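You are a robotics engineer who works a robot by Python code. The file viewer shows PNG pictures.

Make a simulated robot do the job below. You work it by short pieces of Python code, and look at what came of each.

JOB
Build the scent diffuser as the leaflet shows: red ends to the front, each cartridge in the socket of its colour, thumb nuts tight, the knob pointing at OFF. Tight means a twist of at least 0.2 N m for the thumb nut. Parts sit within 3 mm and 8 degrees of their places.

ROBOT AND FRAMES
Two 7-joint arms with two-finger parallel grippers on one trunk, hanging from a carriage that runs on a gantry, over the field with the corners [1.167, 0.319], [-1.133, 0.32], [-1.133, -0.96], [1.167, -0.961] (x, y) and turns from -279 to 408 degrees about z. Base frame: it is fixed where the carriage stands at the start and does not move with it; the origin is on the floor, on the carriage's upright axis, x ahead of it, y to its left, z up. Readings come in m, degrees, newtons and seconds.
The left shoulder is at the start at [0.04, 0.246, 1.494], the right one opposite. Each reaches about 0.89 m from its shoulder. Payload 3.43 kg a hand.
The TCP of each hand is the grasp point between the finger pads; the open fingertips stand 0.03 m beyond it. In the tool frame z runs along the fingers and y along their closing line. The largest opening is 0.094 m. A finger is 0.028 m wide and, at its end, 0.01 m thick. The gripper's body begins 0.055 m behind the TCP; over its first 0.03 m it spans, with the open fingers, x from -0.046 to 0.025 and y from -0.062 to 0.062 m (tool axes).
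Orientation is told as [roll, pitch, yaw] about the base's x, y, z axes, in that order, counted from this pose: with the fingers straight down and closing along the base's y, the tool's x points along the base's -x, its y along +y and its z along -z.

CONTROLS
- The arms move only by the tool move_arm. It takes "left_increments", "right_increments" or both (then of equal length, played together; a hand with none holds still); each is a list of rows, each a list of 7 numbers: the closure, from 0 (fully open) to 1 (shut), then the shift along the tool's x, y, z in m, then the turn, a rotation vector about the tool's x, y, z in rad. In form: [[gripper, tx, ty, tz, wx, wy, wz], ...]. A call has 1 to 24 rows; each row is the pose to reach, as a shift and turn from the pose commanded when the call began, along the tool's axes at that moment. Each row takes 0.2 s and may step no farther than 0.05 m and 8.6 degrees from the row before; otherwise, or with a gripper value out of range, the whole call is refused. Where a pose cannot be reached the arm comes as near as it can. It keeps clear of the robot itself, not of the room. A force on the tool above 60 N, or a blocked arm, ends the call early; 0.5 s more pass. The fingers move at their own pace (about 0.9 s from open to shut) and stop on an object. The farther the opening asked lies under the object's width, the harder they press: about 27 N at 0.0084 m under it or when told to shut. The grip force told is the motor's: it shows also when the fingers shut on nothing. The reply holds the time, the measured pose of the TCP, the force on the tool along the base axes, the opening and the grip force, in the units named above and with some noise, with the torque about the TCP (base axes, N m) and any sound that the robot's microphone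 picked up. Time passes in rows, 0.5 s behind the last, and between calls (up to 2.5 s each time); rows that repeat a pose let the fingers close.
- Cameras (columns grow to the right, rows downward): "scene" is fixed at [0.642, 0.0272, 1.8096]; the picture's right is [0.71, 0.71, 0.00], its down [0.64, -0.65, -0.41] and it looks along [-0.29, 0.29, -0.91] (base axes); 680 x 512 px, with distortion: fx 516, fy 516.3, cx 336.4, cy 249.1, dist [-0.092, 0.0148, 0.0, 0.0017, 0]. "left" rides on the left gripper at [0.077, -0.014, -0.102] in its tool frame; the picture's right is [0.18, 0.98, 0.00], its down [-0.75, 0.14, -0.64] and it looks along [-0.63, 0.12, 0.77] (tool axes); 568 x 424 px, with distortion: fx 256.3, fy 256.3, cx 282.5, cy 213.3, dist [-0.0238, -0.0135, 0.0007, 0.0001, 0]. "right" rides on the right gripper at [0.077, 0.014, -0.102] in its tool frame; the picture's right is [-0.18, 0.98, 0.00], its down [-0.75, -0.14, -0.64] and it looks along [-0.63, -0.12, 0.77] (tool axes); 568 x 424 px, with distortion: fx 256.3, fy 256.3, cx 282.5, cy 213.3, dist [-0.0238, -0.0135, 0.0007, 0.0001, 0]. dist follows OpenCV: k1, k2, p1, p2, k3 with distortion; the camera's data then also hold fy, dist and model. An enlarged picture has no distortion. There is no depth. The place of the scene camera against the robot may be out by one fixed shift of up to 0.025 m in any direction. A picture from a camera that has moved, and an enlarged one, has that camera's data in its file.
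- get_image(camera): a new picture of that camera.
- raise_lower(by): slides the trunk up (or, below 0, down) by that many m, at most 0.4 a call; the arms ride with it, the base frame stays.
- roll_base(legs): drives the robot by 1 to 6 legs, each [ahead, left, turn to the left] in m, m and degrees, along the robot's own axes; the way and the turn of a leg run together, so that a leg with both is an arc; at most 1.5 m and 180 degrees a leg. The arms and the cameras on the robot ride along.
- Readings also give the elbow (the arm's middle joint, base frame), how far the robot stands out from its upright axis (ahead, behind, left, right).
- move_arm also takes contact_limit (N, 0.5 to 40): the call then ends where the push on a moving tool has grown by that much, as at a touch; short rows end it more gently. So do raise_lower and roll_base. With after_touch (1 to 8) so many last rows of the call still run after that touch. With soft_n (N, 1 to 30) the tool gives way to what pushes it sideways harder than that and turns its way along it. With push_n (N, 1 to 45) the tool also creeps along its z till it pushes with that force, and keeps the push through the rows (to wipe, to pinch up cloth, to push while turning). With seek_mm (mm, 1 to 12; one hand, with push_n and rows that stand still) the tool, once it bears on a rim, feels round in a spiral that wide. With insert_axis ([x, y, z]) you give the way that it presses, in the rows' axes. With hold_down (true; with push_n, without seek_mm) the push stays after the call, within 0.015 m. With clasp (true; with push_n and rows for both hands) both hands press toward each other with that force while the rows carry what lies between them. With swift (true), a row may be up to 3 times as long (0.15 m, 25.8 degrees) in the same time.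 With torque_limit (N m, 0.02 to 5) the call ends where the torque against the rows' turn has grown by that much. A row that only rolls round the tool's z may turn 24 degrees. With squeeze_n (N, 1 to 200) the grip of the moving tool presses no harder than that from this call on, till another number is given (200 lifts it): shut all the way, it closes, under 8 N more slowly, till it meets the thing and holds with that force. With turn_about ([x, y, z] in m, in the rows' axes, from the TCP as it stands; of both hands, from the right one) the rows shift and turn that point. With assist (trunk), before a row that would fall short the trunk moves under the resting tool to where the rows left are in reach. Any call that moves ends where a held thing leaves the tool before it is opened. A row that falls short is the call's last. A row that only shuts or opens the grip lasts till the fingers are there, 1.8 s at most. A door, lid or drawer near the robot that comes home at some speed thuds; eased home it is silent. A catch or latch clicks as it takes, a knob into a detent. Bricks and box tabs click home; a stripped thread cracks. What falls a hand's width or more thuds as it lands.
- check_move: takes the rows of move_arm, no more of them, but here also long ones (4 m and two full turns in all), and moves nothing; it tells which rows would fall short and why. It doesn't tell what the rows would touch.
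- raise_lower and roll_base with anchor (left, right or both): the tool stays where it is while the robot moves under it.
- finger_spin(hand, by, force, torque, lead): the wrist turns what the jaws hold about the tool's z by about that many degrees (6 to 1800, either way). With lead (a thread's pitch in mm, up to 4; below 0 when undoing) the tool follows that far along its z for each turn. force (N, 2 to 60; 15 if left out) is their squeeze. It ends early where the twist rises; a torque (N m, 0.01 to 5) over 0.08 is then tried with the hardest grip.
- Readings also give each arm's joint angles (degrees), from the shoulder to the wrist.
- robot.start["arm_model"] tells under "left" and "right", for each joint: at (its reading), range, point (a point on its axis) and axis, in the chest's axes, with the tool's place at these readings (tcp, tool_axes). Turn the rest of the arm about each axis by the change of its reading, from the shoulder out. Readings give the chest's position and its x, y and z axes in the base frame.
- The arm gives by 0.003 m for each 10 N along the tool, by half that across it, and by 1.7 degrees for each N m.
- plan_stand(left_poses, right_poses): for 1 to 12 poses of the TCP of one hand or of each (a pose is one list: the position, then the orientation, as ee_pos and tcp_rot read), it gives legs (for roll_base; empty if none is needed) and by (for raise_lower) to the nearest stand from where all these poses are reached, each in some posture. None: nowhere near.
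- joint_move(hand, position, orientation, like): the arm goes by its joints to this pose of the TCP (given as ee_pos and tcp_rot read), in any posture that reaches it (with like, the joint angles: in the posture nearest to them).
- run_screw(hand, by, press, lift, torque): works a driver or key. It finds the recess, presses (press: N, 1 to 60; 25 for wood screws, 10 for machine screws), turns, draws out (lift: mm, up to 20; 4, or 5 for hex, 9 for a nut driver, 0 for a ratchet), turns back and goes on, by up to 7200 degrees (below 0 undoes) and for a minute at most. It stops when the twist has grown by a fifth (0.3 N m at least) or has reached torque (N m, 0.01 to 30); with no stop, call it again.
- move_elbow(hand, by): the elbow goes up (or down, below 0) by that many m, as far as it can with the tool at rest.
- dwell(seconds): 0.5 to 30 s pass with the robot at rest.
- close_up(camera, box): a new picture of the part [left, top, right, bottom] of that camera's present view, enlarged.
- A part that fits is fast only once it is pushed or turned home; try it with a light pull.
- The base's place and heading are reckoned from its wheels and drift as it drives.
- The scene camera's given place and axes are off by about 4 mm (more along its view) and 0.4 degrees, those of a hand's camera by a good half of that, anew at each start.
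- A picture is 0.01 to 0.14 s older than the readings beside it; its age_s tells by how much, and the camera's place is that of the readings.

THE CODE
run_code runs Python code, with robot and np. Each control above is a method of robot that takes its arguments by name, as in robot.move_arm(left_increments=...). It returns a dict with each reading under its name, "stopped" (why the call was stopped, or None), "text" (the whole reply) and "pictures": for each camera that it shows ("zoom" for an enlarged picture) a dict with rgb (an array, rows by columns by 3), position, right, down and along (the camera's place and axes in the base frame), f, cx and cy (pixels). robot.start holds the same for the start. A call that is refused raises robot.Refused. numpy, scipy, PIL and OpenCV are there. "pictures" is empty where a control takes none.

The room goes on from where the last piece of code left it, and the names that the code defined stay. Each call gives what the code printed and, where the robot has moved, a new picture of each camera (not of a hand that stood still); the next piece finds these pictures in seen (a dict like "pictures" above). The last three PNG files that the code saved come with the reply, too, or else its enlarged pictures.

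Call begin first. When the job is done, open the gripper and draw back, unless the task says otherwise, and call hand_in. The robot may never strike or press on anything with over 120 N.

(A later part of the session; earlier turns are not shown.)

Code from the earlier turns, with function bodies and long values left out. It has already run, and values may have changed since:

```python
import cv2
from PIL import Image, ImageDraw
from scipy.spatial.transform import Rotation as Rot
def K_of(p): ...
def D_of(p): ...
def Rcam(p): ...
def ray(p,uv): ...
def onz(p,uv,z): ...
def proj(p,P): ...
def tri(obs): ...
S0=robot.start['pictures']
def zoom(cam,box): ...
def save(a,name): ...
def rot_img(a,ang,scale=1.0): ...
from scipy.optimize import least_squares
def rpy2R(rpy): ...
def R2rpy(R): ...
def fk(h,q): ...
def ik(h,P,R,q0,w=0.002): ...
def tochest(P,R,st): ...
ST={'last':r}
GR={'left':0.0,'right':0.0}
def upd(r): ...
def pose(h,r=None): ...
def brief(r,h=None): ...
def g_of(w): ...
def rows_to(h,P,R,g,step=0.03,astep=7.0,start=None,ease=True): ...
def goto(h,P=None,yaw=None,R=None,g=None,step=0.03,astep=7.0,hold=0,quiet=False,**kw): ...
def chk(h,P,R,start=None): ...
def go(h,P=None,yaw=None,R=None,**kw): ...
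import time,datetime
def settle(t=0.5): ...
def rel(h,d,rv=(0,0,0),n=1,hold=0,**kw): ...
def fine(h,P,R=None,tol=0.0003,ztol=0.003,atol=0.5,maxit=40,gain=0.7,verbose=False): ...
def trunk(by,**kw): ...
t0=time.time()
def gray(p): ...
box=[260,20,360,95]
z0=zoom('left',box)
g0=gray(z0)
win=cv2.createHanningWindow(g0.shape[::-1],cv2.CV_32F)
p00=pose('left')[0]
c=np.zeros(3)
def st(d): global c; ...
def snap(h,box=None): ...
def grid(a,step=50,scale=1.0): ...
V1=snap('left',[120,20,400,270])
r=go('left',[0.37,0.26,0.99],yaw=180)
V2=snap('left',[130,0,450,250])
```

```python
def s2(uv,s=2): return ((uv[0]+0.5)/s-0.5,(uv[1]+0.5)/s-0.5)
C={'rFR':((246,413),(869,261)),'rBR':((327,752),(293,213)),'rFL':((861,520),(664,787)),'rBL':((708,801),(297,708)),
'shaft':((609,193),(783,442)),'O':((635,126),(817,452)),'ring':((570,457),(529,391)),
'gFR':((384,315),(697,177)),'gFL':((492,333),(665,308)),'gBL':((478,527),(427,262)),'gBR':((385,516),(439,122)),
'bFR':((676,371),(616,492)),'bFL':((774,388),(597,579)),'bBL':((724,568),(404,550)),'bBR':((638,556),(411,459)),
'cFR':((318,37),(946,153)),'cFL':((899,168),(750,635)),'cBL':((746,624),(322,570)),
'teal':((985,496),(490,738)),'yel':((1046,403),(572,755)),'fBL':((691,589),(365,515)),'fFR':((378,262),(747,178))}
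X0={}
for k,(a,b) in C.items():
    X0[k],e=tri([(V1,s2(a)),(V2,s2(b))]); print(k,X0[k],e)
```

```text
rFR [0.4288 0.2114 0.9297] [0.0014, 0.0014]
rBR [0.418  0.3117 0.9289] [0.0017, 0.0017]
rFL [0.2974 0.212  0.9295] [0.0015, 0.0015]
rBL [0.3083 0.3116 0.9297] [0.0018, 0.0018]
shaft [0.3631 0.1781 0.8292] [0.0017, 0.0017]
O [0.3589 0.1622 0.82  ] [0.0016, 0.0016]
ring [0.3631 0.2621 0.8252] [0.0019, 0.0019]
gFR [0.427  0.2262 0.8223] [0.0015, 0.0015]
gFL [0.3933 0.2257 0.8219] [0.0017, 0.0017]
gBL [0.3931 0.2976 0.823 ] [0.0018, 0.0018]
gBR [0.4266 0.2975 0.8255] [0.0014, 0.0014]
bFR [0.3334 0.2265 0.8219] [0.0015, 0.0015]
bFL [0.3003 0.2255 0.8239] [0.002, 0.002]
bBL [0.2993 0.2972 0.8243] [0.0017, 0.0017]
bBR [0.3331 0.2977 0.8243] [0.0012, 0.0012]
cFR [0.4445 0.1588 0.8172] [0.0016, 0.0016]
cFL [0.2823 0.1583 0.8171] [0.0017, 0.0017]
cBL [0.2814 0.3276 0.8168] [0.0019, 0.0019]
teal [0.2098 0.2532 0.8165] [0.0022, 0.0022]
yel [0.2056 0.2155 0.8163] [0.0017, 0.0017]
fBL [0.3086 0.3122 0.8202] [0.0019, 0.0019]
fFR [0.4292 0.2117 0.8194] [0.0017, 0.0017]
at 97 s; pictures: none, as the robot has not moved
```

```python
MASK={}
for h,polys in {'left':[[(197,133),(199,182),(172,255),(55,240),(136,158),(172,133)],[(362,164),(384,166),(472,280),(366,282),(346,205)],[(30,290),(62,236),(100,241),(445,280),(475,285),(500,400),(520,424),(0,424),(0,400)]],
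 'right':[[(186,162),(200,162),(219,200),(202,266),(96,280),(156,194)],[(361,132),(388,132),(488,228),(382,244),(361,182)],[(80,340),(100,266),(440,230),(486,226),(500,340),(540,424),(35,424)]]}.items():
    m=np.zeros((424,568),np.uint8)
    for p in polys: cv2.fillPoly(m,[np.array(p,np.int32)],1)
    MASK[h]=m
CAMN={'left':(np.array([0.077,-0.014,-0.102]),None),'right':(np.array([0.077,0.014,-0.102]),None)}
for h in ['left','right']:
    p=S0[h]; Rt=rpy2R(robot.start[h+'_tcp_rot']); print(h,Rt.T@Rcam(p), Rt.T@(p['position']-np.array(robot.start[h+'_ee_pos'])))
def box_at(full,P,half,minw=95):
    uv=proj(full,P); dep=(np.array(P)-full['position'])@full['along']
    if dep<=0.02: return None
    w=max(minw,2*half*full['f']/dep*568/424*1.15); hh=w*424/568
    W,H=(568,424) if full['rgb'].shape[1]==568 else (680,512)
    w=min(w,W);hh=min(hh,H)
    l=np.clip(uv[0]-w/2,0,W-w); t=np.clip(uv[1]-hh/2,0,H-hh)
    return [l,t,l+w,t+hh]
def vis(full,P,h,m=6):
    uv=np.atleast_2d(proj(full,P))
    for u,v in uv:
        if not(m<u<568-m and m<v<424-m): return False
        if MASK[h][int(v),int(u)]: return False
    return True
FE={'SCENT':([0.3035,0.1735,0.819],0.016),'FAN':([0.327,0.1735,0.819],0.012),'OFF':([0.363,0.1625,0.819],0.010),
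 'rFR':([0.429,0.212,0.9295],0.004),'rFL':([0.297,0.212,0.9295],0.004),'rBR':([0.418,0.312,0.9295],0.004),'rBL':([0.308,0.312,0.9295],0.004),
 'ring':([0.363,0.262,0.825],0.018),'green':([0.41,0.262,0.823],0.04),'blue':([0.316,0.262,0.823],0.04)}
def collect(h):
    settle(); full=snap(h); v={'full':full,'q':ST['last'][h+'_joint angles']}
    for k,(P,half) in FE.items():
        if vis(full,P,h): v[k]=snap(h,box_at(full,P,half))
    return v
VL=[]
def tilt(yaw,ax=0,ay=0): return rpy2R([0,0,yaw])@Rot.from_rotvec(np.radians([ax,ay,0])).as_matrix()
for P,R in [((0.35,0.22,0.99),tilt(180)),((0.33,0.20,0.99),tilt(205)),((0.35,0.21,0.99),tilt(135)),((0.35,0.20,0.99),tilt(90)),((0.35,0.24,0.99),tilt(90,0,-20)),((0.35,0.20,0.98),tilt(90,0,15))]:
    try:
        go('left',P,R=R,quiet=True); VL.append(collect('left')); print(P,ST['last']['left_tcp_rot'],[k for k in VL[-1] if k in FE])
    except RuntimeError as e: print(P,e)
```

```text
left [[ 0.1849 -0.7538 -0.6306]
 [ 0.9828  0.1428  0.1174]
 [ 0.0016 -0.6414  0.7672]] [ 0.0774 -0.0127 -0.1027]
right [[-0.1867 -0.7515 -0.6327]
 [ 0.9824 -0.1438 -0.1191]
 [-0.0014 -0.6439  0.7651]] [ 0.078   0.0144 -0.1   ]
(0.35, 0.22, 0.99) [0.0, 0.1, -179.8] ['SCENT', 'FAN', 'OFF', 'rFR', 'rFL', 'ring', 'green', 'blue']
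(0.33, 0.2, 0.99) [0.0, 0.3, -155.0] ['SCENT', 'FAN', 'OFF', 'rFL', 'rBL', 'ring', 'blue']
(0.35, 0.21, 0.99) [-0.1, -0.1, 135.2] ['SCENT', 'FAN', 'OFF', 'rFR', 'rFL', 'rBR', 'rBL', 'ring', 'green', 'blue']
(0.35, 0.2, 0.99) [0.3, -0.1, 89.8] ['SCENT', 'FAN', 'OFF', 'rFL', 'rBR', 'rBL', 'ring', 'green', 'blue']
(0.35, 0.24, 0.99) [0.0, -19.8, 90.2] ['rFR', 'rFL', 'rBL', 'ring', 'green', 'blue']
(0.35, 0.2, 0.98) [0.1, 14.9, 90.1] ['SCENT', 'FAN', 'OFF', 'ring', 'green', 'blue']
at 109 s; pictures: scene, left, 269_zoom.png, 270_zoom.png, 271_zoom.png
```

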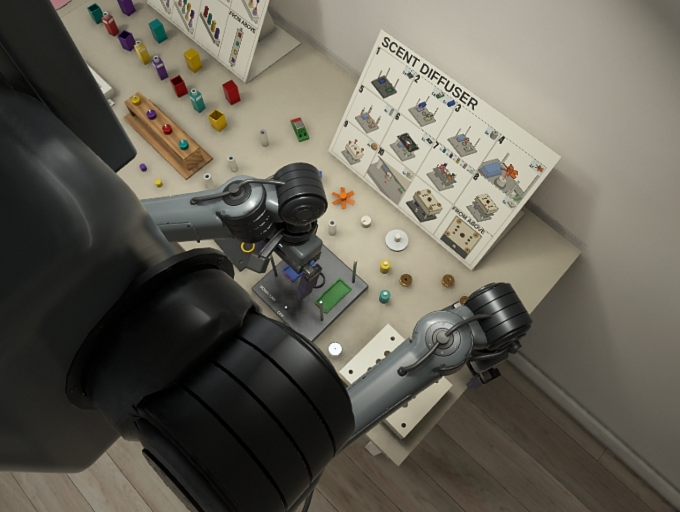

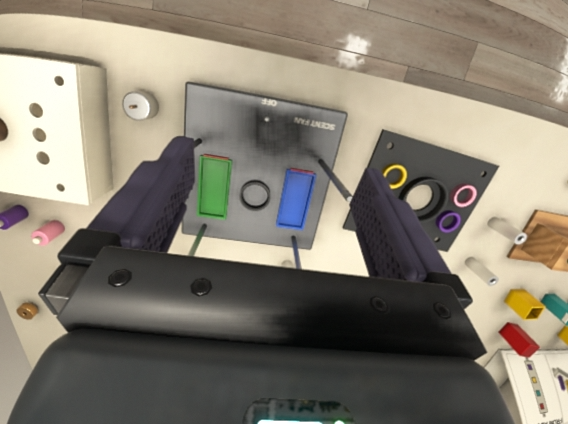

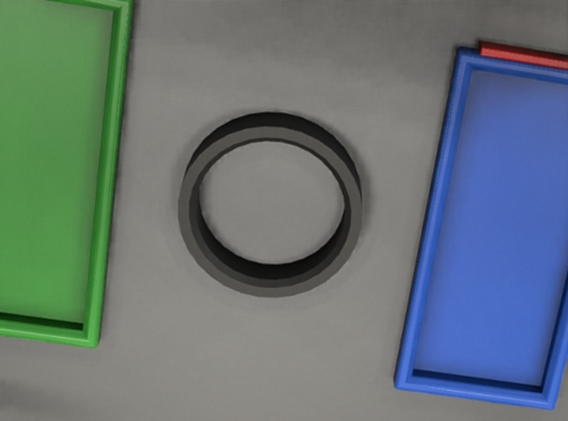

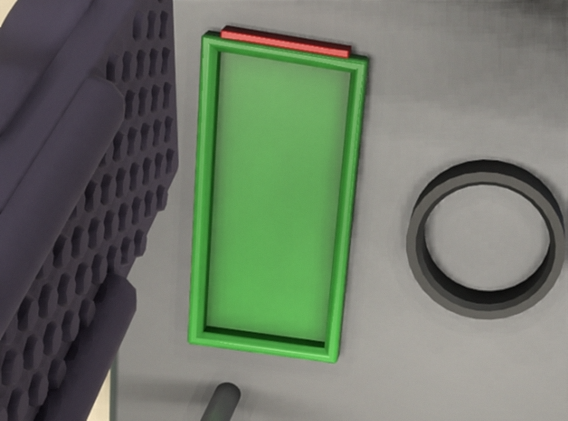

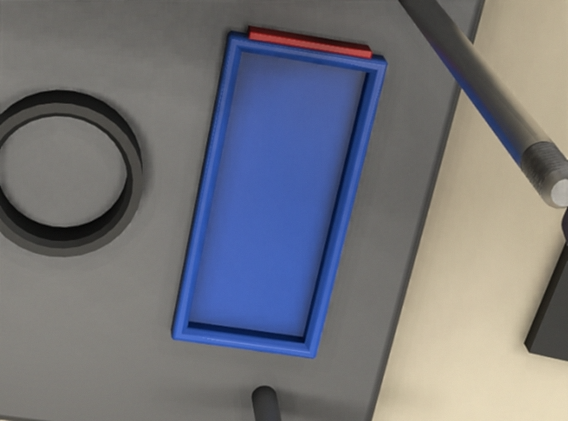

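```python
for P,R in [((0.35,0.20,0.985),tilt(90)),((0.35,0.21,0.985),tilt(45)),((0.35,0.22,0.985),tilt(0)),((0.37,0.22,0.985),tilt(0,0,-15)),((0.33,0.21,0.985),tilt(0,15,10)),((0.36,0.19,0.985),tilt(-45)),((0.35,0.20,0.985),tilt(-70)),((0.35,0.21,0.985),tilt(20)),((0.33,0.20,0.995),tilt(70,-18,0)),((0.35,0.20,0.99),tilt(110,18,0))]:
    try:
        go('left',P,R=R,quiet=True); VL.append(collect('left')); print(P,ST['last']['left_tcp_rot'],[k for k in VL[-1] if k in FE])
    except RuntimeError as e: print(P,e)
def ortho(p,P,half,n=160,halfy=None):
    hy=halfy or half; res=2*half/n; ny=int(round(2*hy/res))
    xs=P[0]+(np.arange(n)-(n-1)/2)*res; ys=P[1]-(np.arange(ny)-(ny-1)/2)*res
    Xg,Yg=np.meshgrid(xs,ys); pts=np.c_[Xg.ravel(),Yg.ravel(),np.full(Xg.size,P[2])]
    uv=proj(p,pts).astype(np.float32)
    return cv2.remap(np.asarray(p['rgb']),uv[:,0].reshape(ny,n),uv[:,1].reshape(ny,n),cv2.INTER_CUBIC)
def sheet(views,keys,n=90,mul=1.3):
    rows=[]
    for k in keys:
        rows.append(np.hstack([ortho(v[k],FE[k][0],FE[k][1]*mul+0.002,n) if k in v else np.zeros((n,n,3),np.uint8) for v in views]))
    return np.vstack(rows)
save(sheet(VL,list(FE)),'a.png')
```

```text
(0.35, 0.2, 0.985) [-0.1, 0.3, 89.9] ['SCENT', 'FAN', 'OFF', 'rFL', 'ring', 'green', 'blue']
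(0.35, 0.21, 0.985) [0.1, -0.3, 44.8] ['SCENT', 'FAN', 'OFF', 'rFR', 'rFL', 'ring', 'green', 'blue']
(0.35, 0.22, 0.985) not in reach: left hand would fall short: row 1, 2, 3, 4, 5, 6 (row 1: the arm would meet the robot's body; short by 0.002 m and 6.0 degrees; another posture of the arm reaches the last pose; with assist the robot looks for a place from which the rows are in reach)
(0.37, 0.22, 0.985) [-0.4, -14.9, 0.0] ['OFF', 'rFR', 'rBL', 'ring', 'green']
(0.33, 0.21, 0.985) not in reach: left hand would fall short: row 4 (row 4: joint 6 at its end (1 is at the shoulder); short by 0.005 m and 4.0 degrees; another posture of the arm reaches the last pose; with assist the robot looks for a place from which the rows are in reach)
(0.36, 0.19, 0.985) [0.3, 0.2, -44.8] ['SCENT', 'FAN', 'OFF', 'rFL', 'rBR', 'ring', 'green', 'blue']
(0.35, 0.2, 0.985) [0.0, 0.1, -70.0] ['SCENT', 'FAN', 'OFF', 'rFL', 'rBR', 'ring', 'green', 'blue']
(0.35, 0.21, 0.985) [0.1, 0.1, 20.0] ['SCENT', 'FAN', 'OFF', 'rFR', 'rFL', 'rBR', 'rBL', 'ring', 'green', 'blue']
(0.33, 0.2, 0.995) not in reach: left hand would fall short: row 1, 2, 3, 4, 5, 6, 7 (row 1: the arm would meet the robot's body; short by 0.003 m and 7.0 degrees; another posture of the arm reaches the last pose; with assist the robot looks for a place from which the rows are in reach)
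(0.35, 0.2, 0.99) not in reach: left hand would fall short: row 1, 2, 3, 4, 5, 6, 7, 8, 9, 10, 11, 12 (row 1: the arm would meet the robot's body; short by 0.001 m and 6.0 degrees; another posture of the arm reaches the last pose; with assist the robot looks for a place from which the rows are in reach)
at 123 s; pictures: scene, left, a.png
```

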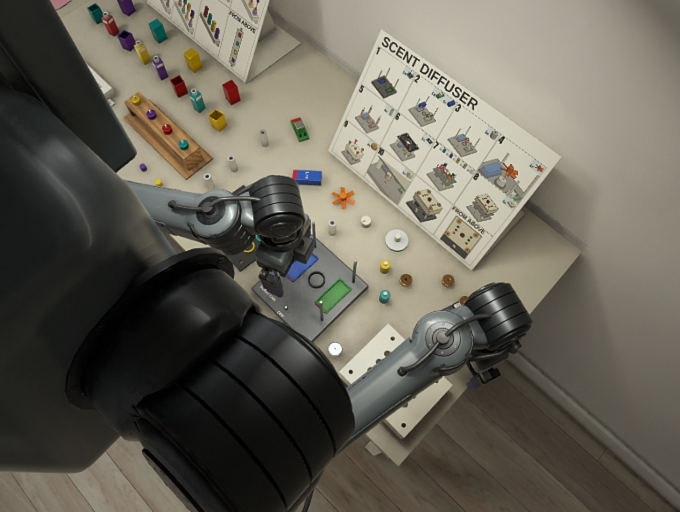

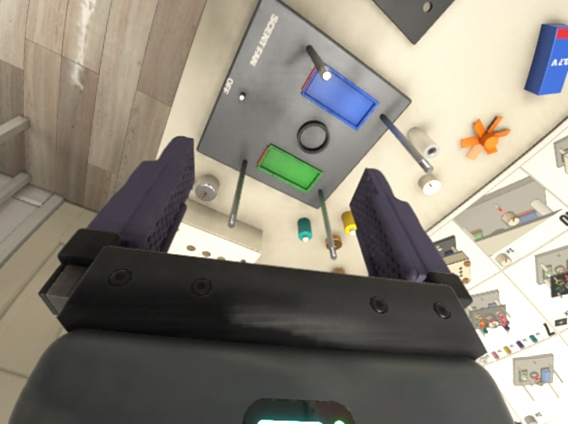

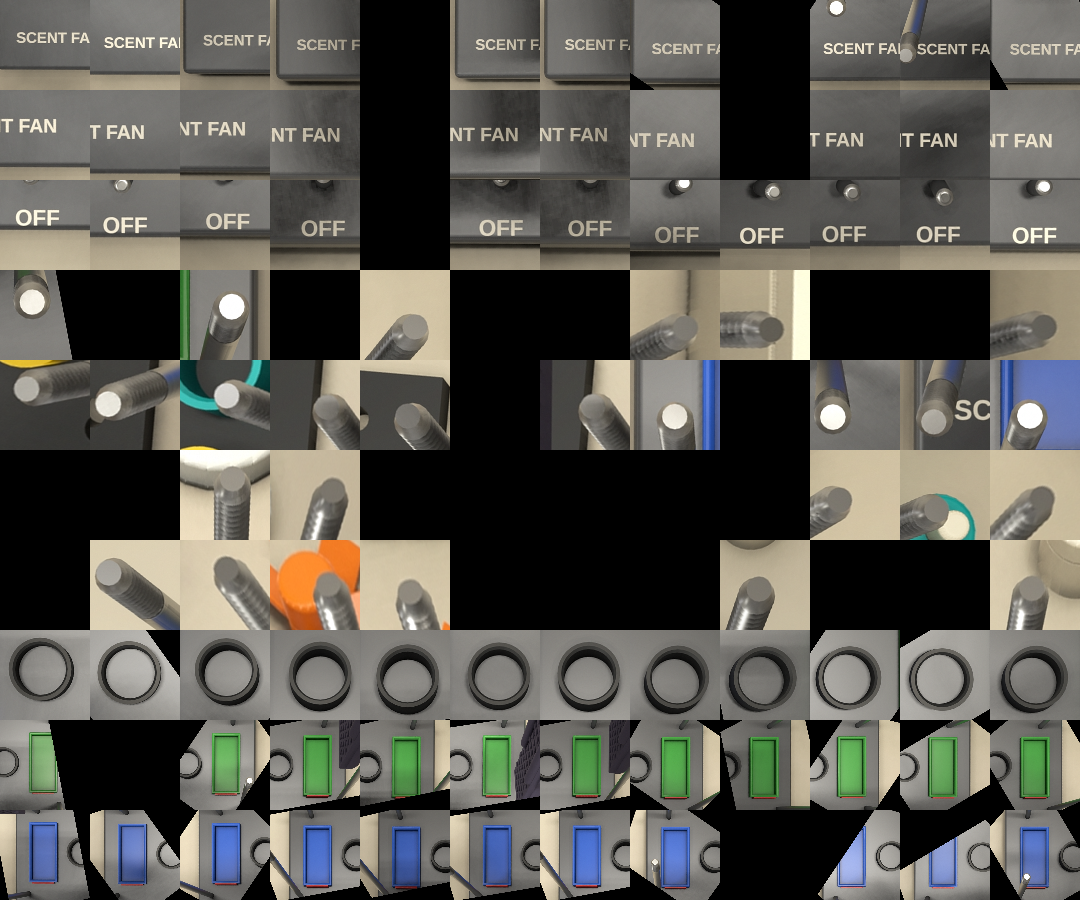

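```python
from scipy.ndimage import map_coordinates, gaussian_filter
from scipy.optimize import minimize
def fitcirc(p,P,radii,search=0.004,res=None,freeR=False,arc=None,chan=None):
    radii=np.atleast_1d(np.array(radii,float)); half=radii.max()*1.25+search+0.001
    n=int(np.clip(2*half/(res or 0.00008),120,500)); res=2*half/n
    im=ortho(p,P,half,n).astype(np.float32)
    if chan is not None: im=chan(im)[...,None]
    sg=max(1.0,0.00012/res)
    gx=np.stack([gaussian_filter(im[...,c],sg,order=(0,1)) for c in range(im.shape[2])],-1); gy=np.stack([gaussian_filter(im[...,c],sg,order=(1,0)) for c in range(im.shape[2])],-1)
    th=np.linspace(0,2*np.pi,90,endpoint=False) if arc is None else np.radians(np.linspace(arc[0],arc[1],70))
    cs,sn=np.cos(th),-np.sin(th)
    def score(cx,cy,rs):
        cx=np.atleast_1d(cx)[:,None];cy=np.atleast_1d(cy)[:,None];s=0
        for r in rs:
            u=cx+r/res*cs;v=cy+r/res*sn
            a=0;b=0
            for c in range(im.shape[2]):
                X=map_coordinates(gx[...,c],[v,u],order=1);Y=map_coordinates(gy[...,c],[v,u],order=1)
                a=a+(X*cs+Y*sn)**2;b=b+(-X*sn+Y*cs)**2
            s=s+np.sqrt(np.maximum(np.sqrt(a)-np.sqrt(b),0)+0.05).mean(1)
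        return s
    c0=(n-1)/2; stp=max(1.5,0.00015/res); g=np.arange(-search/res,search/res+1e-6,stp); GX,GY=np.meshgrid(c0+g,c0+g)
    sc_=score(GX.ravel(),GY.ravel(),radii); i=np.argmax(sc_); x=np.array([GX.ravel()[i],GY.ravel()[i]])
    if freeR:
        x=np.r_[x,radii/res]; f=lambda x:-score(x[0],x[1],x[2:]*res)[0]
    else: f=lambda x:-score(x[0],x[1],radii)[0]
    s=minimize(f,x,method='Nelder-Mead',options={'initial_simplex':np.vstack([x,x+np.eye(len(x))*1.5]),'xatol':0.02,'fatol':1e-4})
    c=np.array([P[0]+(s.x[0]-c0)*res,P[1]-(s.x[1]-c0)*res,P[2]])
    return c,(s.x[2:]*res if freeR else radii),-s.fun
def hp(im):
    g=cv2.cvtColor(im,cv2.COLOR_RGB2GRAY).astype(np.float32); return gaussian_filter(g,1.0)-gaussian_filter(g,8)
TPL={}
def mk_tpl(k,p,P,hx,hy): TPL[k]=(hp(ortho(p,P,hx,int(round(2*hx/0.0001)),hy)),hx,hy)
def match(k,p,P,search=0.005):
    T,hx,hy=TPL[k]; I=hp(ortho(p,P,hx+search,int(round(2*(hx+search)/0.0001)),hy+search))
    m=cv2.matchTemplate(I,T,cv2.TM_CCOEFF_NORMED); j,i=np.unravel_index(m.argmax(),m.shape)
    def sub(a,b,c): return 0.5*(a-c)/(a-2*b+c)
    di=sub(*m[j,i-1:i+2]) if 0<i<m.shape[1]-1 else 0; dj=sub(*m[j-1:j+2,i]) if 0<j<m.shape[0]-1 else 0
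    return np.array([P[0]+(i+di-(m.shape[1]-1)/2)*1e-4,P[1]-(j+dj-(m.shape[0]-1)/2)*1e-4,P[2]]),m.max()
mk_tpl('SCENT',VL[3]['SCENT'],[0.3050,0.1735,0.819],0.012,0.004)
mk_tpl('FAN',VL[3]['FAN'],[0.3262,0.1735,0.819],0.008,0.004)
mk_tpl('OFF',VL[3]['OFF'],[0.3655,0.1610,0.819],0.009,0.0035)
FE['SCENT']=([0.3035,0.1745,0.819],0.016);FE['FAN']=([0.3247,0.1745,0.819],0.012)
print(fitcirc(VL[0]['rFR'],FE['rFR'][0],[0.002],freeR=True), fitcirc(VL[3]['ring'],FE['ring'][0],[0.013,0.016],freeR=True),fitcirc(VL[0]['ring'],FE['ring'][0],[0.013,0.016],freeR=True))
for h,V in [('left',VL)]:
    d=np.array([np.r_[v['full']['Rt'].T@(v['full']['position']-v['full']['tcp'])*1000,np.degrees(Rot.from_matrix(v['full']['Rt'].T@Rcam(v['full'])@(V[0]['full']['Rt'].T@Rcam(V[0]['full'])).T).as_rotvec())] for v in V]); print(d.round(2),d.mean(0),d.std(0))
```

```text
(array([0.427 , 0.2141, 0.9295]), array([0.002]), np.float64(7.256653633777335)) (array([0.3655, 0.2609, 0.825 ]), array([0.0129, 0.0157]), np.float64(4.71446905107566)) (array([0.3616, 0.2648, 0.825 ]), array([0.0133, 0.0164]), np.float64(5.939911211071973))
[[  74.54  -17.34 -102.07    0.      0.      0.  ]
 [  77.1   -15.83 -103.1    -0.      0.04   -0.21]
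 [  75.18  -15.4  -101.9    -0.     -0.05   -0.07]
 [  74.17  -16.03 -101.21    0.     -0.02   -0.25]
 [  76.91  -14.43 -101.24   -0.02   -0.09    0.01]
 [  76.87  -15.04 -101.37   -0.      0.02    0.05]
 [  76.51  -13.81 -101.68    0.01    0.01    0.12]
 [  76.5   -11.69 -102.72    0.01   -0.04   -0.06]
 [  76.95  -11.63 -103.9    -0.17    0.02   -0.2 ]
 [  78.76  -13.89 -103.2    -0.      0.17   -0.34]
 [  76.97  -13.34 -102.07   -0.06    0.18   -0.18]
 [  77.    -11.77 -103.69   -0.02   -0.07   -0.13]] [  76.4544  -14.1821 -102.3456   -0.0205    0.0145   -0.1045] [1.2056 1.7773 0.9095 0.0491 0.0811 0.1308]
at 123 s; pictures: none, as the robot has not moved
```

```python
def extract(v,Xs=None):
    o={}
    for k in FE:
        if k not in v or k in('green','blue'): continue
        P=FE[k][0]
        if k in TPL:
            c,s=match(k,v[k],P)
            if s<0.7: continue
        elif k=='ring': c,_,s=fitcirc(v[k],P,[0.0131,0.016])
        else: c,_,s=fitcirc(v[k],P,[0.002])
        q=Rcam(v[k]).T@(c-v[k]['position']); o[k]=q[:2]/q[2]
    return o
for v in VL: v['obs']=extract(v)
def nomR(h):
    s=1 if h=='left' else -1
    al=np.array([-0.6306,0.1187*s,0.767]); rt=np.array([0.1849*s,0.9828,0.]); dn=np.array([-0.7538,0.1417*s,-0.6417])
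    u,_,vt=np.linalg.svd(np.array([rt,dn,al]).T); return u@vt
NOM={h:(np.array([0.077,-0.014 if h=='left' else 0.014,-0.102]),nomR(h)) for h in ['left','right']}
def bundle(views,use='cam'):
    keys=sorted({k for v in views for k in v['obs']}); hs=sorted({v['full']['hand'] for v in views})
    def unpack(x):
        i=0; mnt={}
        for h in hs: mnt[h]=(x[i:i+3],x[i+3:i+6]); i+=6
        L={}
        for k in keys: L[k]=np.array(FE[k][0])+x[i:i+3]; i+=3
        return mnt,L,x[i:].reshape(-1,6)
    def cams(x):
        mnt,L,D=unpack(x); out=[]
        for v,d in zip(views,D):
            p=v['full'];h=p['hand']
            if use=='cam': Rt=Rcam(p)@NOM[h][1].T; t=p['position']-Rt@NOM[h][0]
            else: Rt=p['Rt']; t=p['tcp']
            t=t+d[:3]; Rt=Rot.from_rotvec(d[3:]).as_matrix()@Rt
            out.append((t+Rt@(NOM[h][0]+mnt[h][0]),Rt@Rot.from_rotvec(mnt[h][1]).as_matrix()@NOM[h][1],t,Rt))
        return out
    def f(x,det=False):
        mnt,L,D=unpack(x); res=[]; dd=[]
        for i,(v,(c,Rc,_,_)) in enumerate(zip(views,cams(x))):
            for k,o in v['obs'].items():
                q=Rc.T@(L[k]-c); e=(q[:2]/q[2]-o)*q[2]; res+=list(e/0.00012); dd.append((i,k,(e*1000).round(2)))
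        if det: return dd
        res=np.array(res); res=np.sign(res)*np.sqrt(2*(np.sqrt(1+res**2)-1)+1e-12)
        pr=[(D[:,:3]/0.0007).ravel(),(D[:,3:]/np.radians(0.12)).ravel()]+[np.r_[mnt[h][0]/0.003,mnt[h][1]/np.radians(0.3)] for h in hs]
        return np.concatenate([res]+pr)
    x0=np.zeros(6*len(hs)+3*len(keys)+6*len(views))
    s=least_squares(f,x0,x_scale=0.001)
    mnt,L,D=unpack(s.x); cov=np.linalg.inv(s.jac.T@s.jac)
    for j,h in enumerate(hs): print(h,'mount mm',(mnt[h][0]*1000).round(2),'deg',np.degrees(mnt[h][1]).round(2),'sd',(np.sqrt(np.diag(cov))[6*j:6*j+3]*1000).round(2))
    print('pose resid sd',(D[:,:3].std(0)*1000).round(2),np.degrees(D[:,3:].std(0)).round(2))
    dd=f(s.x,True); print('big',[d for d in dd if np.abs(d[2]).max()>0.3],'median',np.median([np.abs(d[2]) for d in dd]))
    return mnt,L,cams(s.x)
for use in ['cam','ee']:
    mnt,LM,cs=bundle(VL,use)
    for k in LM: print(k,LM[k])
    print(np.array([np.r_[(v['full']['tcp']-c[2])*1000,(v['full']['position']-(c[2]+c[3]@NOM['left'][0]))*1000] for v,c in zip(VL,cs)]).round(1))
```

```text
left mount mm [-0.14  1.38  2.86] deg [-0.25 -0.02 -0.19] sd [1.27 0.43 1.44]
pose resid sd [0.71 0.61 0.71] [0.05 0.04 0.06]
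big [(0, 'ring', array([-0.53,  0.65])), (1, 'ring', array([0.39, 0.65])), (2, 'ring', array([-0.08,  0.95])), (5, 'ring', array([0.02, 0.64])), (8, 'ring', array([0.07, 0.33])), (9, 'ring', array([ 0.46, -0.08])), (10, 'ring', array([ 0.55, -0.06])), (11, 'ring', array([-0.35, -0.04]))] median 0.03
FAN [0.3225 0.1735 0.8184]
OFF [0.3616 0.1611 0.8183]
SCENT [0.3014 0.1734 0.8184]
rBL [0.3069 0.3109 0.9287]
rBR [0.4167 0.3113 0.9285]
rFL [0.296  0.2111 0.9286]
rFR [0.4278 0.2114 0.9285]
ring [0.3615 0.2609 0.8233]
[[ 1.5 -2.6 -0.5 -1.   0.8 -0.4]
 [ 0.  -2.3  0.1 -0.6 -0.5  1.1]
 [ 0.6 -2.2 -0.4  0.2  0.1 -0.5]
 [-1.  -2.9  0.3  0.9 -0.1 -0.4]
 [-0.7 -1.2  0.2  0.  -0.8 -0.5]
 [-1.  -0.3 -0.2  0.3 -0.2 -0.8]
 [ 0.1 -0.7 -0.   0.3 -0.3 -0.4]
 [ 0.7 -2.3 -0.3 -0.4 -0.4  0.4]
 [ 0.7 -2.  -1.   0.3  0.6  1. ]
 [ 0.4 -0.9 -0.5 -0.9  0.9  0.4]
 [ 0.9 -1.5 -0.7  1.5 -0.9 -0.9]
 [-0.  -1.7 -0.7 -0.7  0.5  1.1]]
left mount mm [-0.89  1.41  2.72] deg [-0.24  0.04  0.11] sd [1.27 0.43 1.44]
pose resid sd [0.54 0.66 0.41] [0.05 0.06 0.06]
big [(0, 'ring', array([-0.4 ,  0.71])), (1, 'ring', array([0.33, 0.72])), (2, 'ring', array([-0.04,  0.99])), (5, 'ring', array([-0.01,  0.37])), (9, 'ring', array([ 0.42, -0.13])), (10, 'ring', array([ 0.48, -0.06])), (11, 'ring', array([-0.36, -0.02]))] median 0.04
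FAN [0.3229 0.172  0.8204]
OFF [0.3616 0.1596 0.8203]
SCENT [0.3019 0.172  0.8204]
rBL [0.3081 0.3082 0.9298]
rBR [0.4169 0.3082 0.9295]
rFL [0.2968 0.2095 0.9297]
rFR [0.4275 0.2092 0.9295]
ring [0.3619 0.2584 0.8253]
[[ 1.  -0.2 -0.3 -1.6  3.1 -0. ]
 [-0.5 -0.1  0.6 -1.2  1.5  1.7]
 [ 0.6 -0.  -0.1  0.1  2.3 -0. ]
 [-0.7 -1.2  0.7  1.3  1.7 -0. ]
 [-0.8  0.5  0.5 -0.   0.8 -0.3]
 [-0.5  1.3 -0.6  0.7  1.1 -1.3]
 [ 0.3  0.9  0.2  0.2  1.2 -0.2]
 [ 0.6 -0.8  0.  -0.6  1.1  0.7]
 [ 0.1 -0.6 -0.5 -0.2  1.9  1.5]
 [-0.   0.4 -0.1 -1.3  2.1  1. ]
 [ 0.1  0.  -0.4  0.8  0.4 -0.4]
 [-0.3 -0.3 -0.3 -1.   1.8  1.5]]
at 123 s; pictures: none, as the robot has not moved
```

```python
r=trunk(0.03,anchor='both'); print(r['chest position']); brief(r)
for P,R in [((0.35,0.21,0.975),tilt(90)),((0.48,0.24,0.98),tilt(90)),((0.46,0.22,0.98),tilt(135)),((0.35,0.25,1.05),tilt(100)),((0.22,0.24,0.975),tilt(90)),((0.20,0.22,0.975),tilt(60)),((0.16,0.21,0.975),tilt(0)),((0.20,0.25,0.975),tilt(90))]:
    try:
        go('left',P,R=R,quiet=True); VL.append(collect('left')); print(P,ST['last']['left_tcp_rot'],[k for k in VL[-1] if k in FE])
    except RuntimeError as e: print(P,e)
del FE['ring']
for v in VL: v['obs']=extract(v)
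for use in ['cam','ee']:
    mnt,LM,cs=bundle(VL,use)
    for k in LM: print(k,LM[k])
```

```text
[0.3403, -0.0419, 1.4982]
left p [0.3493, 0.2095, 0.985] rot [0.1, 0.1, 20.0] F [0.5, 0.2, 0.3] T [0.0, 0.0, 0.02] w 0.0939 gf 0.1 q [-0.5, 9.1, -61.2, 105.5, 27.6, -98.3, -38.4]
right p [0.6591, 0.301, 0.9808] rot [-0.1, 0.0, 69.9] F [-0.8, -0.7, 0.0] T [0.02, -0.02, 0.01] w 0.0942 gf 0.1 q [-15.3, -2.2, 12.7, 111.5, 11.4, -96.2, -1.5]
(0.35, 0.21, 0.975) [0.1, 0.3, 89.9] ['SCENT', 'FAN', 'OFF', 'rFR', 'ring', 'green', 'blue']
(0.48, 0.24, 0.98) not in reach: left hand would fall short: row 4 (row 4: the arm would meet the robot's body; short by 0.012 m and 0.0 degrees; another posture of the arm reaches the last pose; with assist the robot looks for a place from which the rows are in reach)
(0.46, 0.22, 0.98) [-0.1, -0.2, 135.3] ['OFF', 'rFR', 'rBR', 'ring', 'green', 'blue']
(0.35, 0.25, 1.05) [-0.4, 0.2, 99.8] ['SCENT', 'FAN', 'rFR', 'rFL', 'rBL', 'ring', 'green', 'blue']
(0.22, 0.24, 0.975) [0.2, 0.1, 89.9] ['rFL', 'ring', 'green', 'blue']
(0.2, 0.22, 0.975) [0.1, 0.1, 59.9] ['SCENT', 'FAN', 'OFF', 'rFR', 'blue']
(0.16, 0.21, 0.975) [0.2, -0.2, 0.3] ['SCENT', 'FAN', 'OFF', 'ring', 'blue']
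(0.2, 0.25, 0.975) [0.1, 0.2, 89.6] ['rFL', 'ring', 'green', 'blue']
left mount mm [0.31 1.28 3.11] deg [-0.29 -0.15 -0.07] sd [0.34 0.3  1.34]
pose resid sd [0.81 0.56 0.76] [0.04 0.05 0.04]
big [(8, 'rFR', array([-0.03, -0.34])), (16, 'OFF', array([0.78, 0.02])), (16, 'rFR', array([-1.29,  0.62]))] median 0.02
FAN [0.3227 0.1736 0.819 ]
OFF [0.3616 0.1612 0.819 ]
SCENT [0.3016 0.1736 0.819 ]
rBL [0.3071 0.311  0.9285]
rBR [0.4169 0.3111 0.9284]
rFL [0.296  0.2112 0.9283]
rFR [0.4278 0.2112 0.9283]
left mount mm [0.36 0.92 2.5 ] deg [-0.29 -0.09  0.  ] sd [0.33 0.3  1.34]
pose resid sd [0.55 0.59 0.73] [0.06 0.06 0.04]
big [(16, 'OFF', array([0.62, 0.  ])), (16, 'rFR', array([-1.95,  0.92]))] median 0.02
FAN [0.3228 0.1716 0.8181]
OFF [0.3619 0.1591 0.8181]
SCENT [0.3016 0.1715 0.8181]
rBL [0.3074 0.3095 0.9281]
rBR [0.4175 0.3095 0.928 ]
rFL [0.2961 0.2095 0.9279]
rFR [0.4284 0.2093 0.9279]
at 143 s; pictures: scene, left, 414_zoom.png, 415_zoom.png, 416_zoom.png
```

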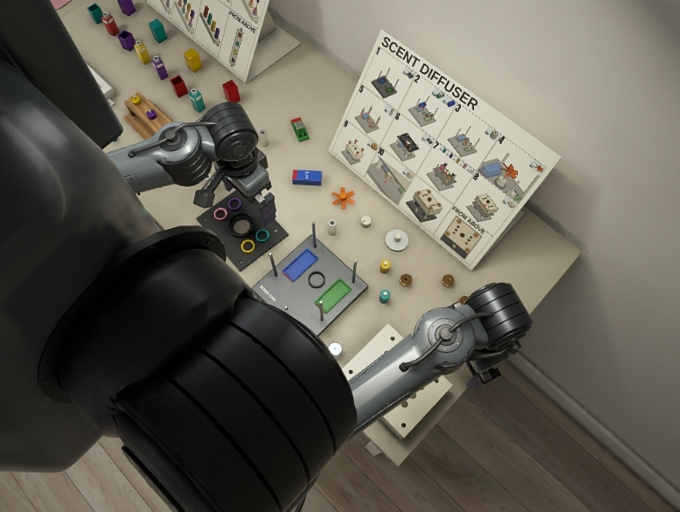

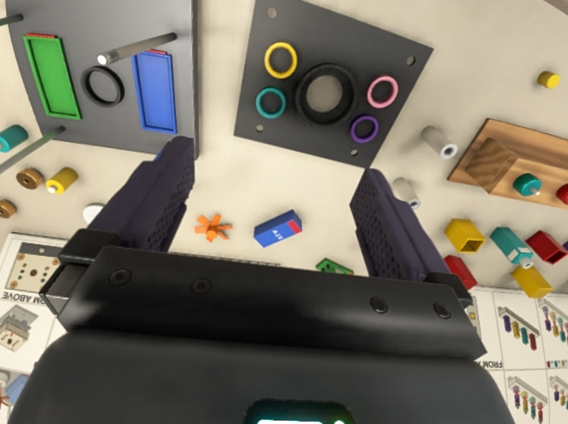

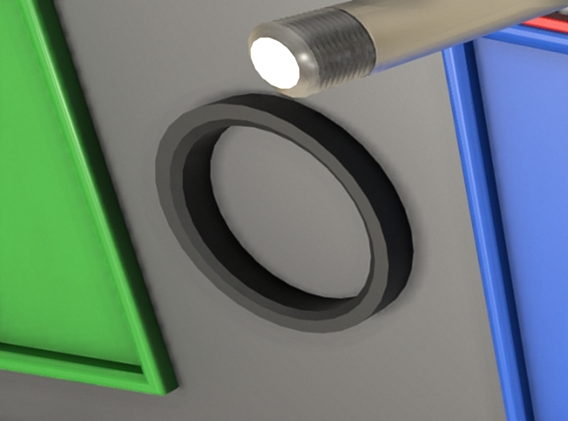

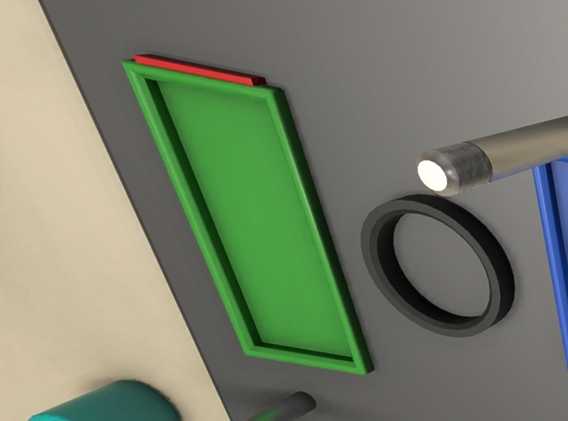

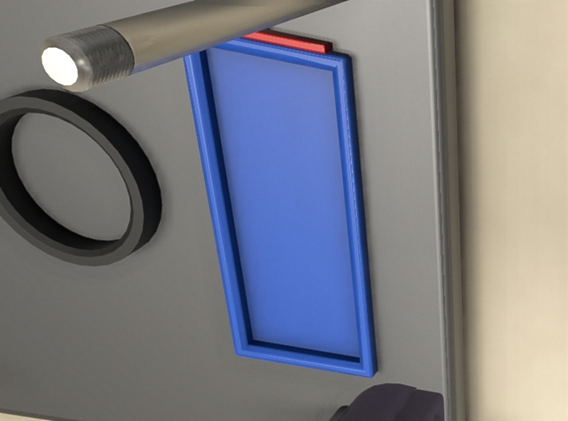

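```python
go('left',[0.07,0.27,0.98],yaw=90,quiet=True)
VR=[]
for P,R in [((0.52,0.25,0.98),tilt(90)),((0.50,0.21,0.98),tilt(125)),((0.50,0.21,0.975),tilt(180)),((0.36,0.21,0.98),tilt(180)),((0.35,0.19,0.98),tilt(225)),((0.34,0.20,0.98),tilt(255)),((0.35,0.21,0.98),tilt(150)),((0.35,0.20,0.98),tilt(90)),((0.35,0.24,0.99),tilt(90,0,-20)),((0.35,0.20,0.975),tilt(80,0,15)),((0.35,0.21,0.98),tilt(45)),((0.35,0.22,0.98),tilt(0)),((0.37,0.22,0.985),tilt(0,0,-18)),((0.37,0.20,0.98),tilt(-25)),((0.25,0.22,0.98),tilt(30)),((0.34,0.24,1.04),tilt(70)),((0.44,0.22,0.985),tilt(90))]:
    try:
        go('right',P,R=R,quiet=True); VR.append(collect('right')); print(P,ST['last']['right_tcp_rot'],[k for k in VR[-1] if k in FE])
    except RuntimeError as e: print(P,str(e)[:150])
for v in VR: v['obs']=extract(v)
for use in ['cam','ee']:
    mnt,LM,cs=bundle(VR,use)
    for k in LM: print(k,LM[k])
save(sheet(VR,[k for k in FE if k not in ('green','blue')],n=64),'a.png')
```

```text
(0.52, 0.25, 0.98) [0.0, -0.2, 90.2] ['rFR', 'green', 'blue']
(0.5, 0.21, 0.98) [0.1, 0.0, 124.9] ['SCENT', 'FAN', 'OFF', 'rFL', 'green']
(0.5, 0.21, 0.975) [0.1, 0.0, 179.8] ['SCENT', 'FAN', 'OFF', 'rFR', 'green', 'blue']
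(0.36, 0.21, 0.98) [0.0, 0.0, 179.8] ['SCENT', 'FAN', 'OFF', 'rFR', 'rFL', 'rBR', 'green', 'blue']
(0.35, 0.19, 0.98) [-0.2, 0.1, -134.5] ['SCENT', 'FAN', 'OFF', 'rFL', 'rBL', 'blue']
(0.34, 0.2, 0.98) [0.1, -0.1, -105.4] ['SCENT', 'FAN', 'OFF', 'rFR', 'rFL', 'blue']
(0.35, 0.21, 0.98) [0.1, -0.1, 150.1] ['SCENT', 'FAN', 'OFF', 'rFR', 'rFL', 'rBR', 'green', 'blue']
(0.35, 0.2, 0.98) [0.2, -0.1, 90.3] ['SCENT', 'FAN', 'OFF', 'green', 'blue']
(0.35, 0.24, 0.99) [-0.6, -20.0, 89.8] ['rFR', 'rFL', 'rBR', 'rBL', 'green', 'blue']
(0.35, 0.2, 0.975) [0.4, 15.2, 80.2] ['SCENT', 'FAN', 'OFF', 'green', 'blue']
(0.35, 0.21, 0.98) [0.0, -0.1, 45.1] ['SCENT', 'FAN', 'OFF', 'rFR', 'rFL', 'green', 'blue']
(0.35, 0.22, 0.98) [-0.1, 0.1, 0.0] ['SCENT', 'FAN', 'OFF', 'rFR', 'rFL', 'rBL', 'green', 'blue']
(0.37, 0.22, 0.985) [-0.1, -18.1, 0.1] ['OFF', 'rFR', 'green']
(0.37, 0.2, 0.98) [0.2, 0.0, -24.9] ['SCENT', 'FAN', 'OFF', 'rFR', 'rFL', 'rBR', 'green']
(0.25, 0.22, 0.98) [-0.2, 0.2, 29.9] ['SCENT', 'FAN', 'rFL', 'green', 'blue']
(0.34, 0.24, 1.04) [-0.2, -0.4, 69.9] ['SCENT', 'FAN', 'OFF', 'rFR', 'rFL', 'rBR', 'rBL', 'green', 'blue']
(0.44, 0.22, 0.985) [0.4, 0.2, 90.2] ['SCENT', 'FAN', 'OFF', 'rFR', 'rFL', 'green', 'blue']
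right mount mm [ 0.15  0.99 -3.18] deg [0.24 0.23 0.21] sd [0.36 0.31 1.31]
pose resid sd [0.58 0.46 0.6 ] [0.07 0.07 0.08]
big [(3, 'rFR', array([-0.37, -0.  ])), (3, 'rFL', array([0.08, 0.38])), (3, 'rBR', array([ 2.48, -0.43])), (5, 'rFR', array([0.06, 5.36])), (6, 'rFL', array([-0.17, -0.32])), (6, 'rBR', array([0. , 2.5])), (8, 'rBL', array([ 0.9 , -0.14])), (10, 'OFF', array([-0.38,  0.09])), (10, 'rFR', array([ 0.82, -1.28])), (11, 'rFR', array([0.37, 0.12])), (11, 'rFL', array([-0.04, -0.35])), (11, 'rBL', array([-0.1 ,  3.23])), (13, 'rFR', array([-0.05, -0.6 ])), (13, 'rBR', array([6.97, 1.52])), (15, 'rFL', array([-0.41,  0.04])), (15, 'rBR', array([ 1.38, -0.07])), (15, 'rBL', array([0.76, 2.29]))] median 0.04
FAN [0.3222 0.1713 0.8174]
OFF [0.3613 0.1588 0.8176]
SCENT [0.301  0.1714 0.8173]
rBL [0.3074 0.3126 0.928 ]
rBR [0.4213 0.3137 0.9308]
rFL [0.2962 0.2093 0.9281]
rFR [0.4277 0.2088 0.9285]
right mount mm [-0.01  0.96 -1.73] deg [ 0.24  0.19 -0.02] sd [0.36 0.31 1.32]
pose resid sd [0.57 0.68 0.78] [0.05 0.05 0.09]
big [(3, 'rFR', array([-0.32,  0.  ])), (3, 'rBR', array([ 3.05, -0.4 ])), (5, 'rFR', array([0.03, 5.82])), (6, 'rBR', array([0.  , 2.54])), (8, 'rBL', array([ 1.18, -0.1 ])), (10, 'rFR', array([ 1.22, -1.34])), (11, 'rFL', array([-0.09, -0.32])), (11, 'rBL', array([-0.05,  3.08])), (13, 'rBR', array([6.81, 2.26])), (15, 'rFL', array([-0.35, -0.01])), (15, 'rBR', array([ 1.1 , -0.06])), (15, 'rBL', array([1.11, 2.39]))] median 0.03
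FAN [0.3231 0.172  0.8166]
OFF [0.3622 0.1596 0.8168]
SCENT [0.302  0.172  0.8166]
rBL [0.3075 0.3135 0.9266]
rBR [0.4215 0.3141 0.93  ]
rFL [0.2969 0.2098 0.9269]
rFR [0.4285 0.2098 0.9274]
at 182 s; pictures: scene, right, left, a.png
```

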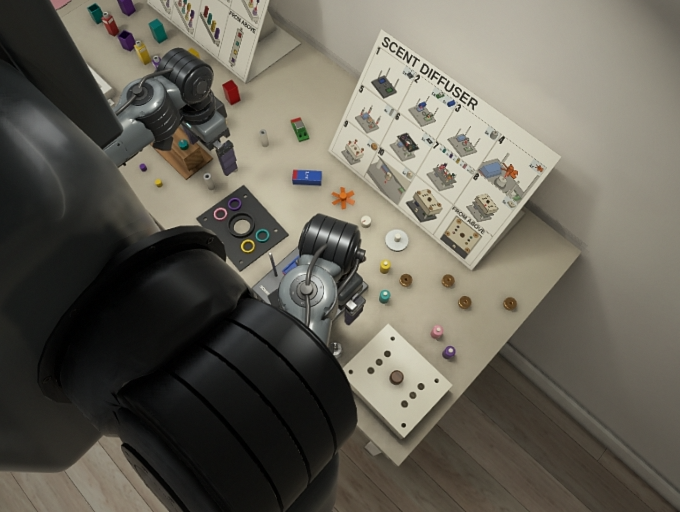

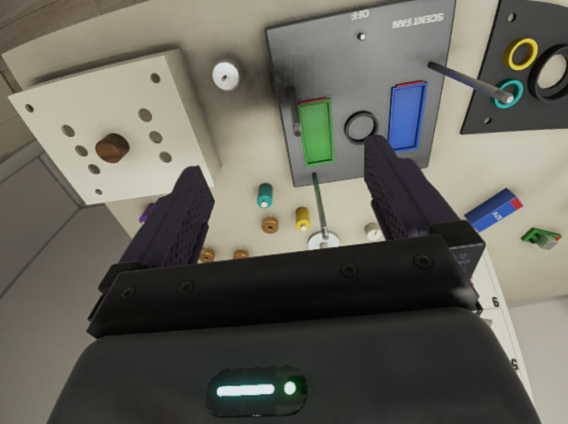

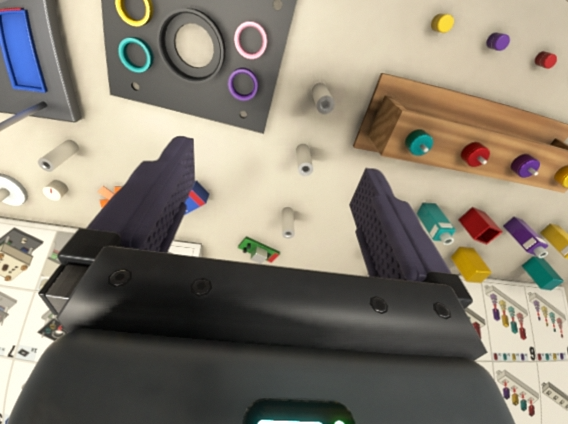

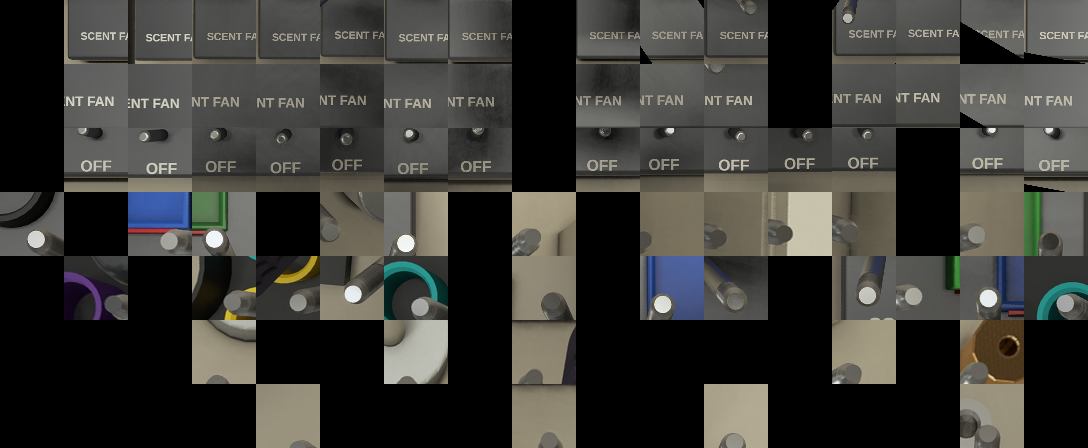

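```python
MNT={'left':(np.array([0.0003,0.0011,0.0028]),np.radians([-0.29,-0.12,-0.03])),'right':(np.array([0.0001,0.001,-0.0024]),np.radians([0.24,0.21,0.1]))}
BIAS={('left','ee'):np.zeros(3),('left','cam'):np.array([0,0.0017,0]),('right','ee'):np.zeros(3),('right','cam'):np.zeros(3)}
def fused(p):
    h=p['hand']; Rt=Rcam(p)@NOM[h][1].T; t=np.array(p['position'])-Rt@NOM[h][0]
    t=((t-BIAS[h,'cam'])+(p['tcp']-BIAS[h,'ee']))/2
    return t,Rot.from_matrix([Rt,p['Rt']]).mean().as_matrix()
def withpose(p,t,Rt):
    h=p['hand']; q=dict(p); Rc=Rt@Rot.from_rotvec(MNT[h][1]).as_matrix()@NOM[h][1]
    q['position']=t+Rt@(NOM[h][0]+MNT[h][0]); q['right'],q['down'],q['along']=Rc.T; q['T']=(t,Rt); return q
def corr(p): return withpose(p,*fused(p))
for k,P in {'FAN':[0.3228,0.1716,0.818],'OFF':[0.3619,0.1591,0.818],'SCENT':[0.3016,0.1715,0.818],'rBL':[0.3074,0.3095,0.928],'rBR':[0.4175,0.3095,0.928],'rFL':[0.2963,0.2095,0.928],'rFR':[0.4284,0.2094,0.928]}.items(): FE[k]=(P,FE[k][1])
def extract(v):
    o={}
    for k in FE:
        if k not in v or k in('green','blue'): continue
        P=FE[k][0]; p=corr(v[k]); uv=proj(p,P)
        if not(15<uv[0]<553 and 15<uv[1]<406): continue
        if k in TPL:
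            c,s=match(k,p,P)
            if s<0.7: continue
        else: c,_,s=fitcirc(p,P,[0.002],search=0.0025)
        q=Rcam(p).T@(c-p['position']); o[k]=q[:2]/q[2]
    return o
for v in VL+VR: v['obs']=extract(v)
def bundle2(views,zprior=None):
    keys=sorted({k for v in views for k in v['obs']}); hs=['left','right']
    def unpack(x):
        mnt={'left':(x[0:3],x[3:6]),'right':(x[6:9],x[9:12])}
        B={('left','ee'):np.zeros(3),('left','cam'):x[12:15],('right','ee'):x[15:18],('right','cam'):x[18:21]}; i=21; L={}
        for k in keys: L[k]=np.array(FE[k][0])+x[i:i+3]; i+=3
        return mnt,B,L,x[i:].reshape(-1,6)
    pre=[]
    for v in views:
        p=v['full'];h=p['hand'];Rt=Rcam(p)@NOM[h][1].T
        pre.append((h,p['tcp'],p['position']-Rt@NOM[h][0],Rot.from_matrix([Rt,p['Rt']]).mean().as_matrix()))
    def f(x,det=False):
        mnt,B,L,D=unpack(x); res=[]; dd=[]; pr=[]; Rm={h:Rot.from_rotvec(mnt[h][1]).as_matrix()@NOM[h][1] for h in hs}; RD=Rot.from_rotvec(D[:,3:]).as_matrix()
        for i,(v,(h,te,tc,Rt),d) in enumerate(zip(views,pre,D)):
            t=te+d[:3]; Rt=RD[i]@Rt; c=t+Rt@(NOM[h][0]+mnt[h][0]); Rc=Rt@Rm[h]
            pr+=[(te-B[h,'ee']-t)/0.0007,(tc-B[h,'cam']-t)/0.0007,d[3:]/np.radians(0.1)]
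            for k,o in v['obs'].items():
                q=Rc.T@(L[k]-c); e=(q[:2]/q[2]-o)*q[2]; res+=list(e/0.0001); dd.append((i,k,(e*1000).round(2)))
        if det: return dd,np.array(pr).reshape(-1,9)
        res=np.array(res); res=np.sign(res)*np.sqrt(2*(np.sqrt(1+res**2)-1)+1e-12)
        pr+=[np.r_[mnt[h][0]/0.003,mnt[h][1]/np.radians(0.3)] for h in hs]+[x[12:21]/0.002]
        if zprior: pr+=[np.array([(mnt[h][0][2]-zprior[h])/0.0003]) for h in hs]
        return np.concatenate([res]+pr)
    s=least_squares(f,np.zeros(21+3*len(keys)+6*len(views)),x_scale=0.001,max_nfev=25)
    mnt,B,L,D=unpack(s.x); cov=np.linalg.inv(s.jac.T@s.jac)
    for j,h in enumerate(hs): print(h,'mount mm',(mnt[h][0]*1000).round(2),'deg',np.degrees(mnt[h][1]).round(2),'sd',(np.sqrt(np.diag(cov))[6*j:6*j+3]*1000).round(2))
    print({k:(b*1000).round(1) for k,b in B.items()})
    dd,pr=f(s.x,True); print('big',[d for d in dd if np.abs(d[2]).max()>0.3],'median',np.median([np.abs(d[2]) for d in dd]),'sd',pr.std(0))
    for k in L: print(k,L[k])
    return mnt,B,L,[(te+d[:3],Rot.from_rotvec(d[3:]).as_matrix()@Rt) for (h,te,tc,Rt),d in zip(pre,D)]
mnt,B,LM,PS=bundle2(VL+VR)
MNT.update(mnt);BIAS.update(B)
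```

```text
left mount mm [-0.03  1.07  2.87] deg [-0.29  0.03 -0.02] sd [0.21 0.2  0.88]
right mount mm [ 0.95  1.01 -2.68] deg [0.27 0.09 0.05] sd [0.21 0.2  0.86]
{('left', 'ee'): array([0., 0., 0.]), ('left', 'cam'): array([-0. ,  1.7,  0.4]), ('right', 'ee'): array([ 0.5,  0.2, -0.3]), ('right', 'cam'): array([-0.3, -0.5, -0.4])}
big [] median 0.015 sd [0.894  0.873  0.6991 1.0162 0.7481 0.9066 0.2523 0.3238 0.278 ]
FAN [0.3225 0.1716 0.8171]
OFF [0.3617 0.1591 0.8171]
SCENT [0.3013 0.1716 0.8171]
rBL [0.3072 0.3096 0.9277]
rBR [0.4173 0.3094 0.9277]
rFL [0.296  0.2095 0.9277]
rFR [0.4282 0.2093 0.9278]
at 182 s; pictures: none, as the robot has not moved
```

```python
def grip(h,g,**kw):
    GR[h]=g
    r=upd(robot.move_arm(**{h+'_increments':[[float(g),0,0,0,0,0,0]]*2},**kw)); return r
def csnap(h,box=None): return corr(snap(h,box))
def toolpic(p):
    return withpose(p,np.zeros(3),np.eye(3))
def draw(p,polys=(),pts=(),scale=1.0,col=(0,255,0),img=None):
    a=grid(p['rgb'],scale=scale).copy() if img is None else img
    for pl in polys:
        uv=(np.atleast_2d(proj(p,pl))+0.5)*scale-0.5
        cv2.polylines(a,[np.round(uv*16).astype(np.int32)],False,col,1,cv2.LINE_AA,4)
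    for P in pts:
        u,v=(proj(p,P)+0.5)*scale-0.5; cv2.drawMarker(a,(int(round(u)),int(round(v))),col,cv2.MARKER_CROSS,9,1)
    return a
def circ(c,r,z=None,n=48):
    th=np.linspace(0,2*np.pi,n+1); return np.c_[c[0]+r*np.cos(th),c[1]+r*np.sin(th),np.full(n+1,c[2] if z is None else z)]
go('right',[0.56,0.30,0.98],yaw=90,quiet=True)
FP={}
for h in ['left','right']:
    r=grip(h,g_of(0.02)); settle(); w=ST['last'][h+'_gripper_width']; print(h,w)
    p=toolpic(snap(h,[225,125,340,211])); FP[h]=p
    polys=[np.array([[0.014,s*w/2,0.0],[0.014,s*w/2,0.03],[-0.014,s*w/2,0.03],[-0.014,s*w/2,0.0]]) for s in (1,-1)]
    save(draw(p,polys,[[0,0,0.03],[0,0,0]],scale=1.5),'f_'+h+'.png')
```

```text
left 0.0204
right 0.0202
at 187 s; pictures: scene, right, left, f_left.png, f_right.png
```

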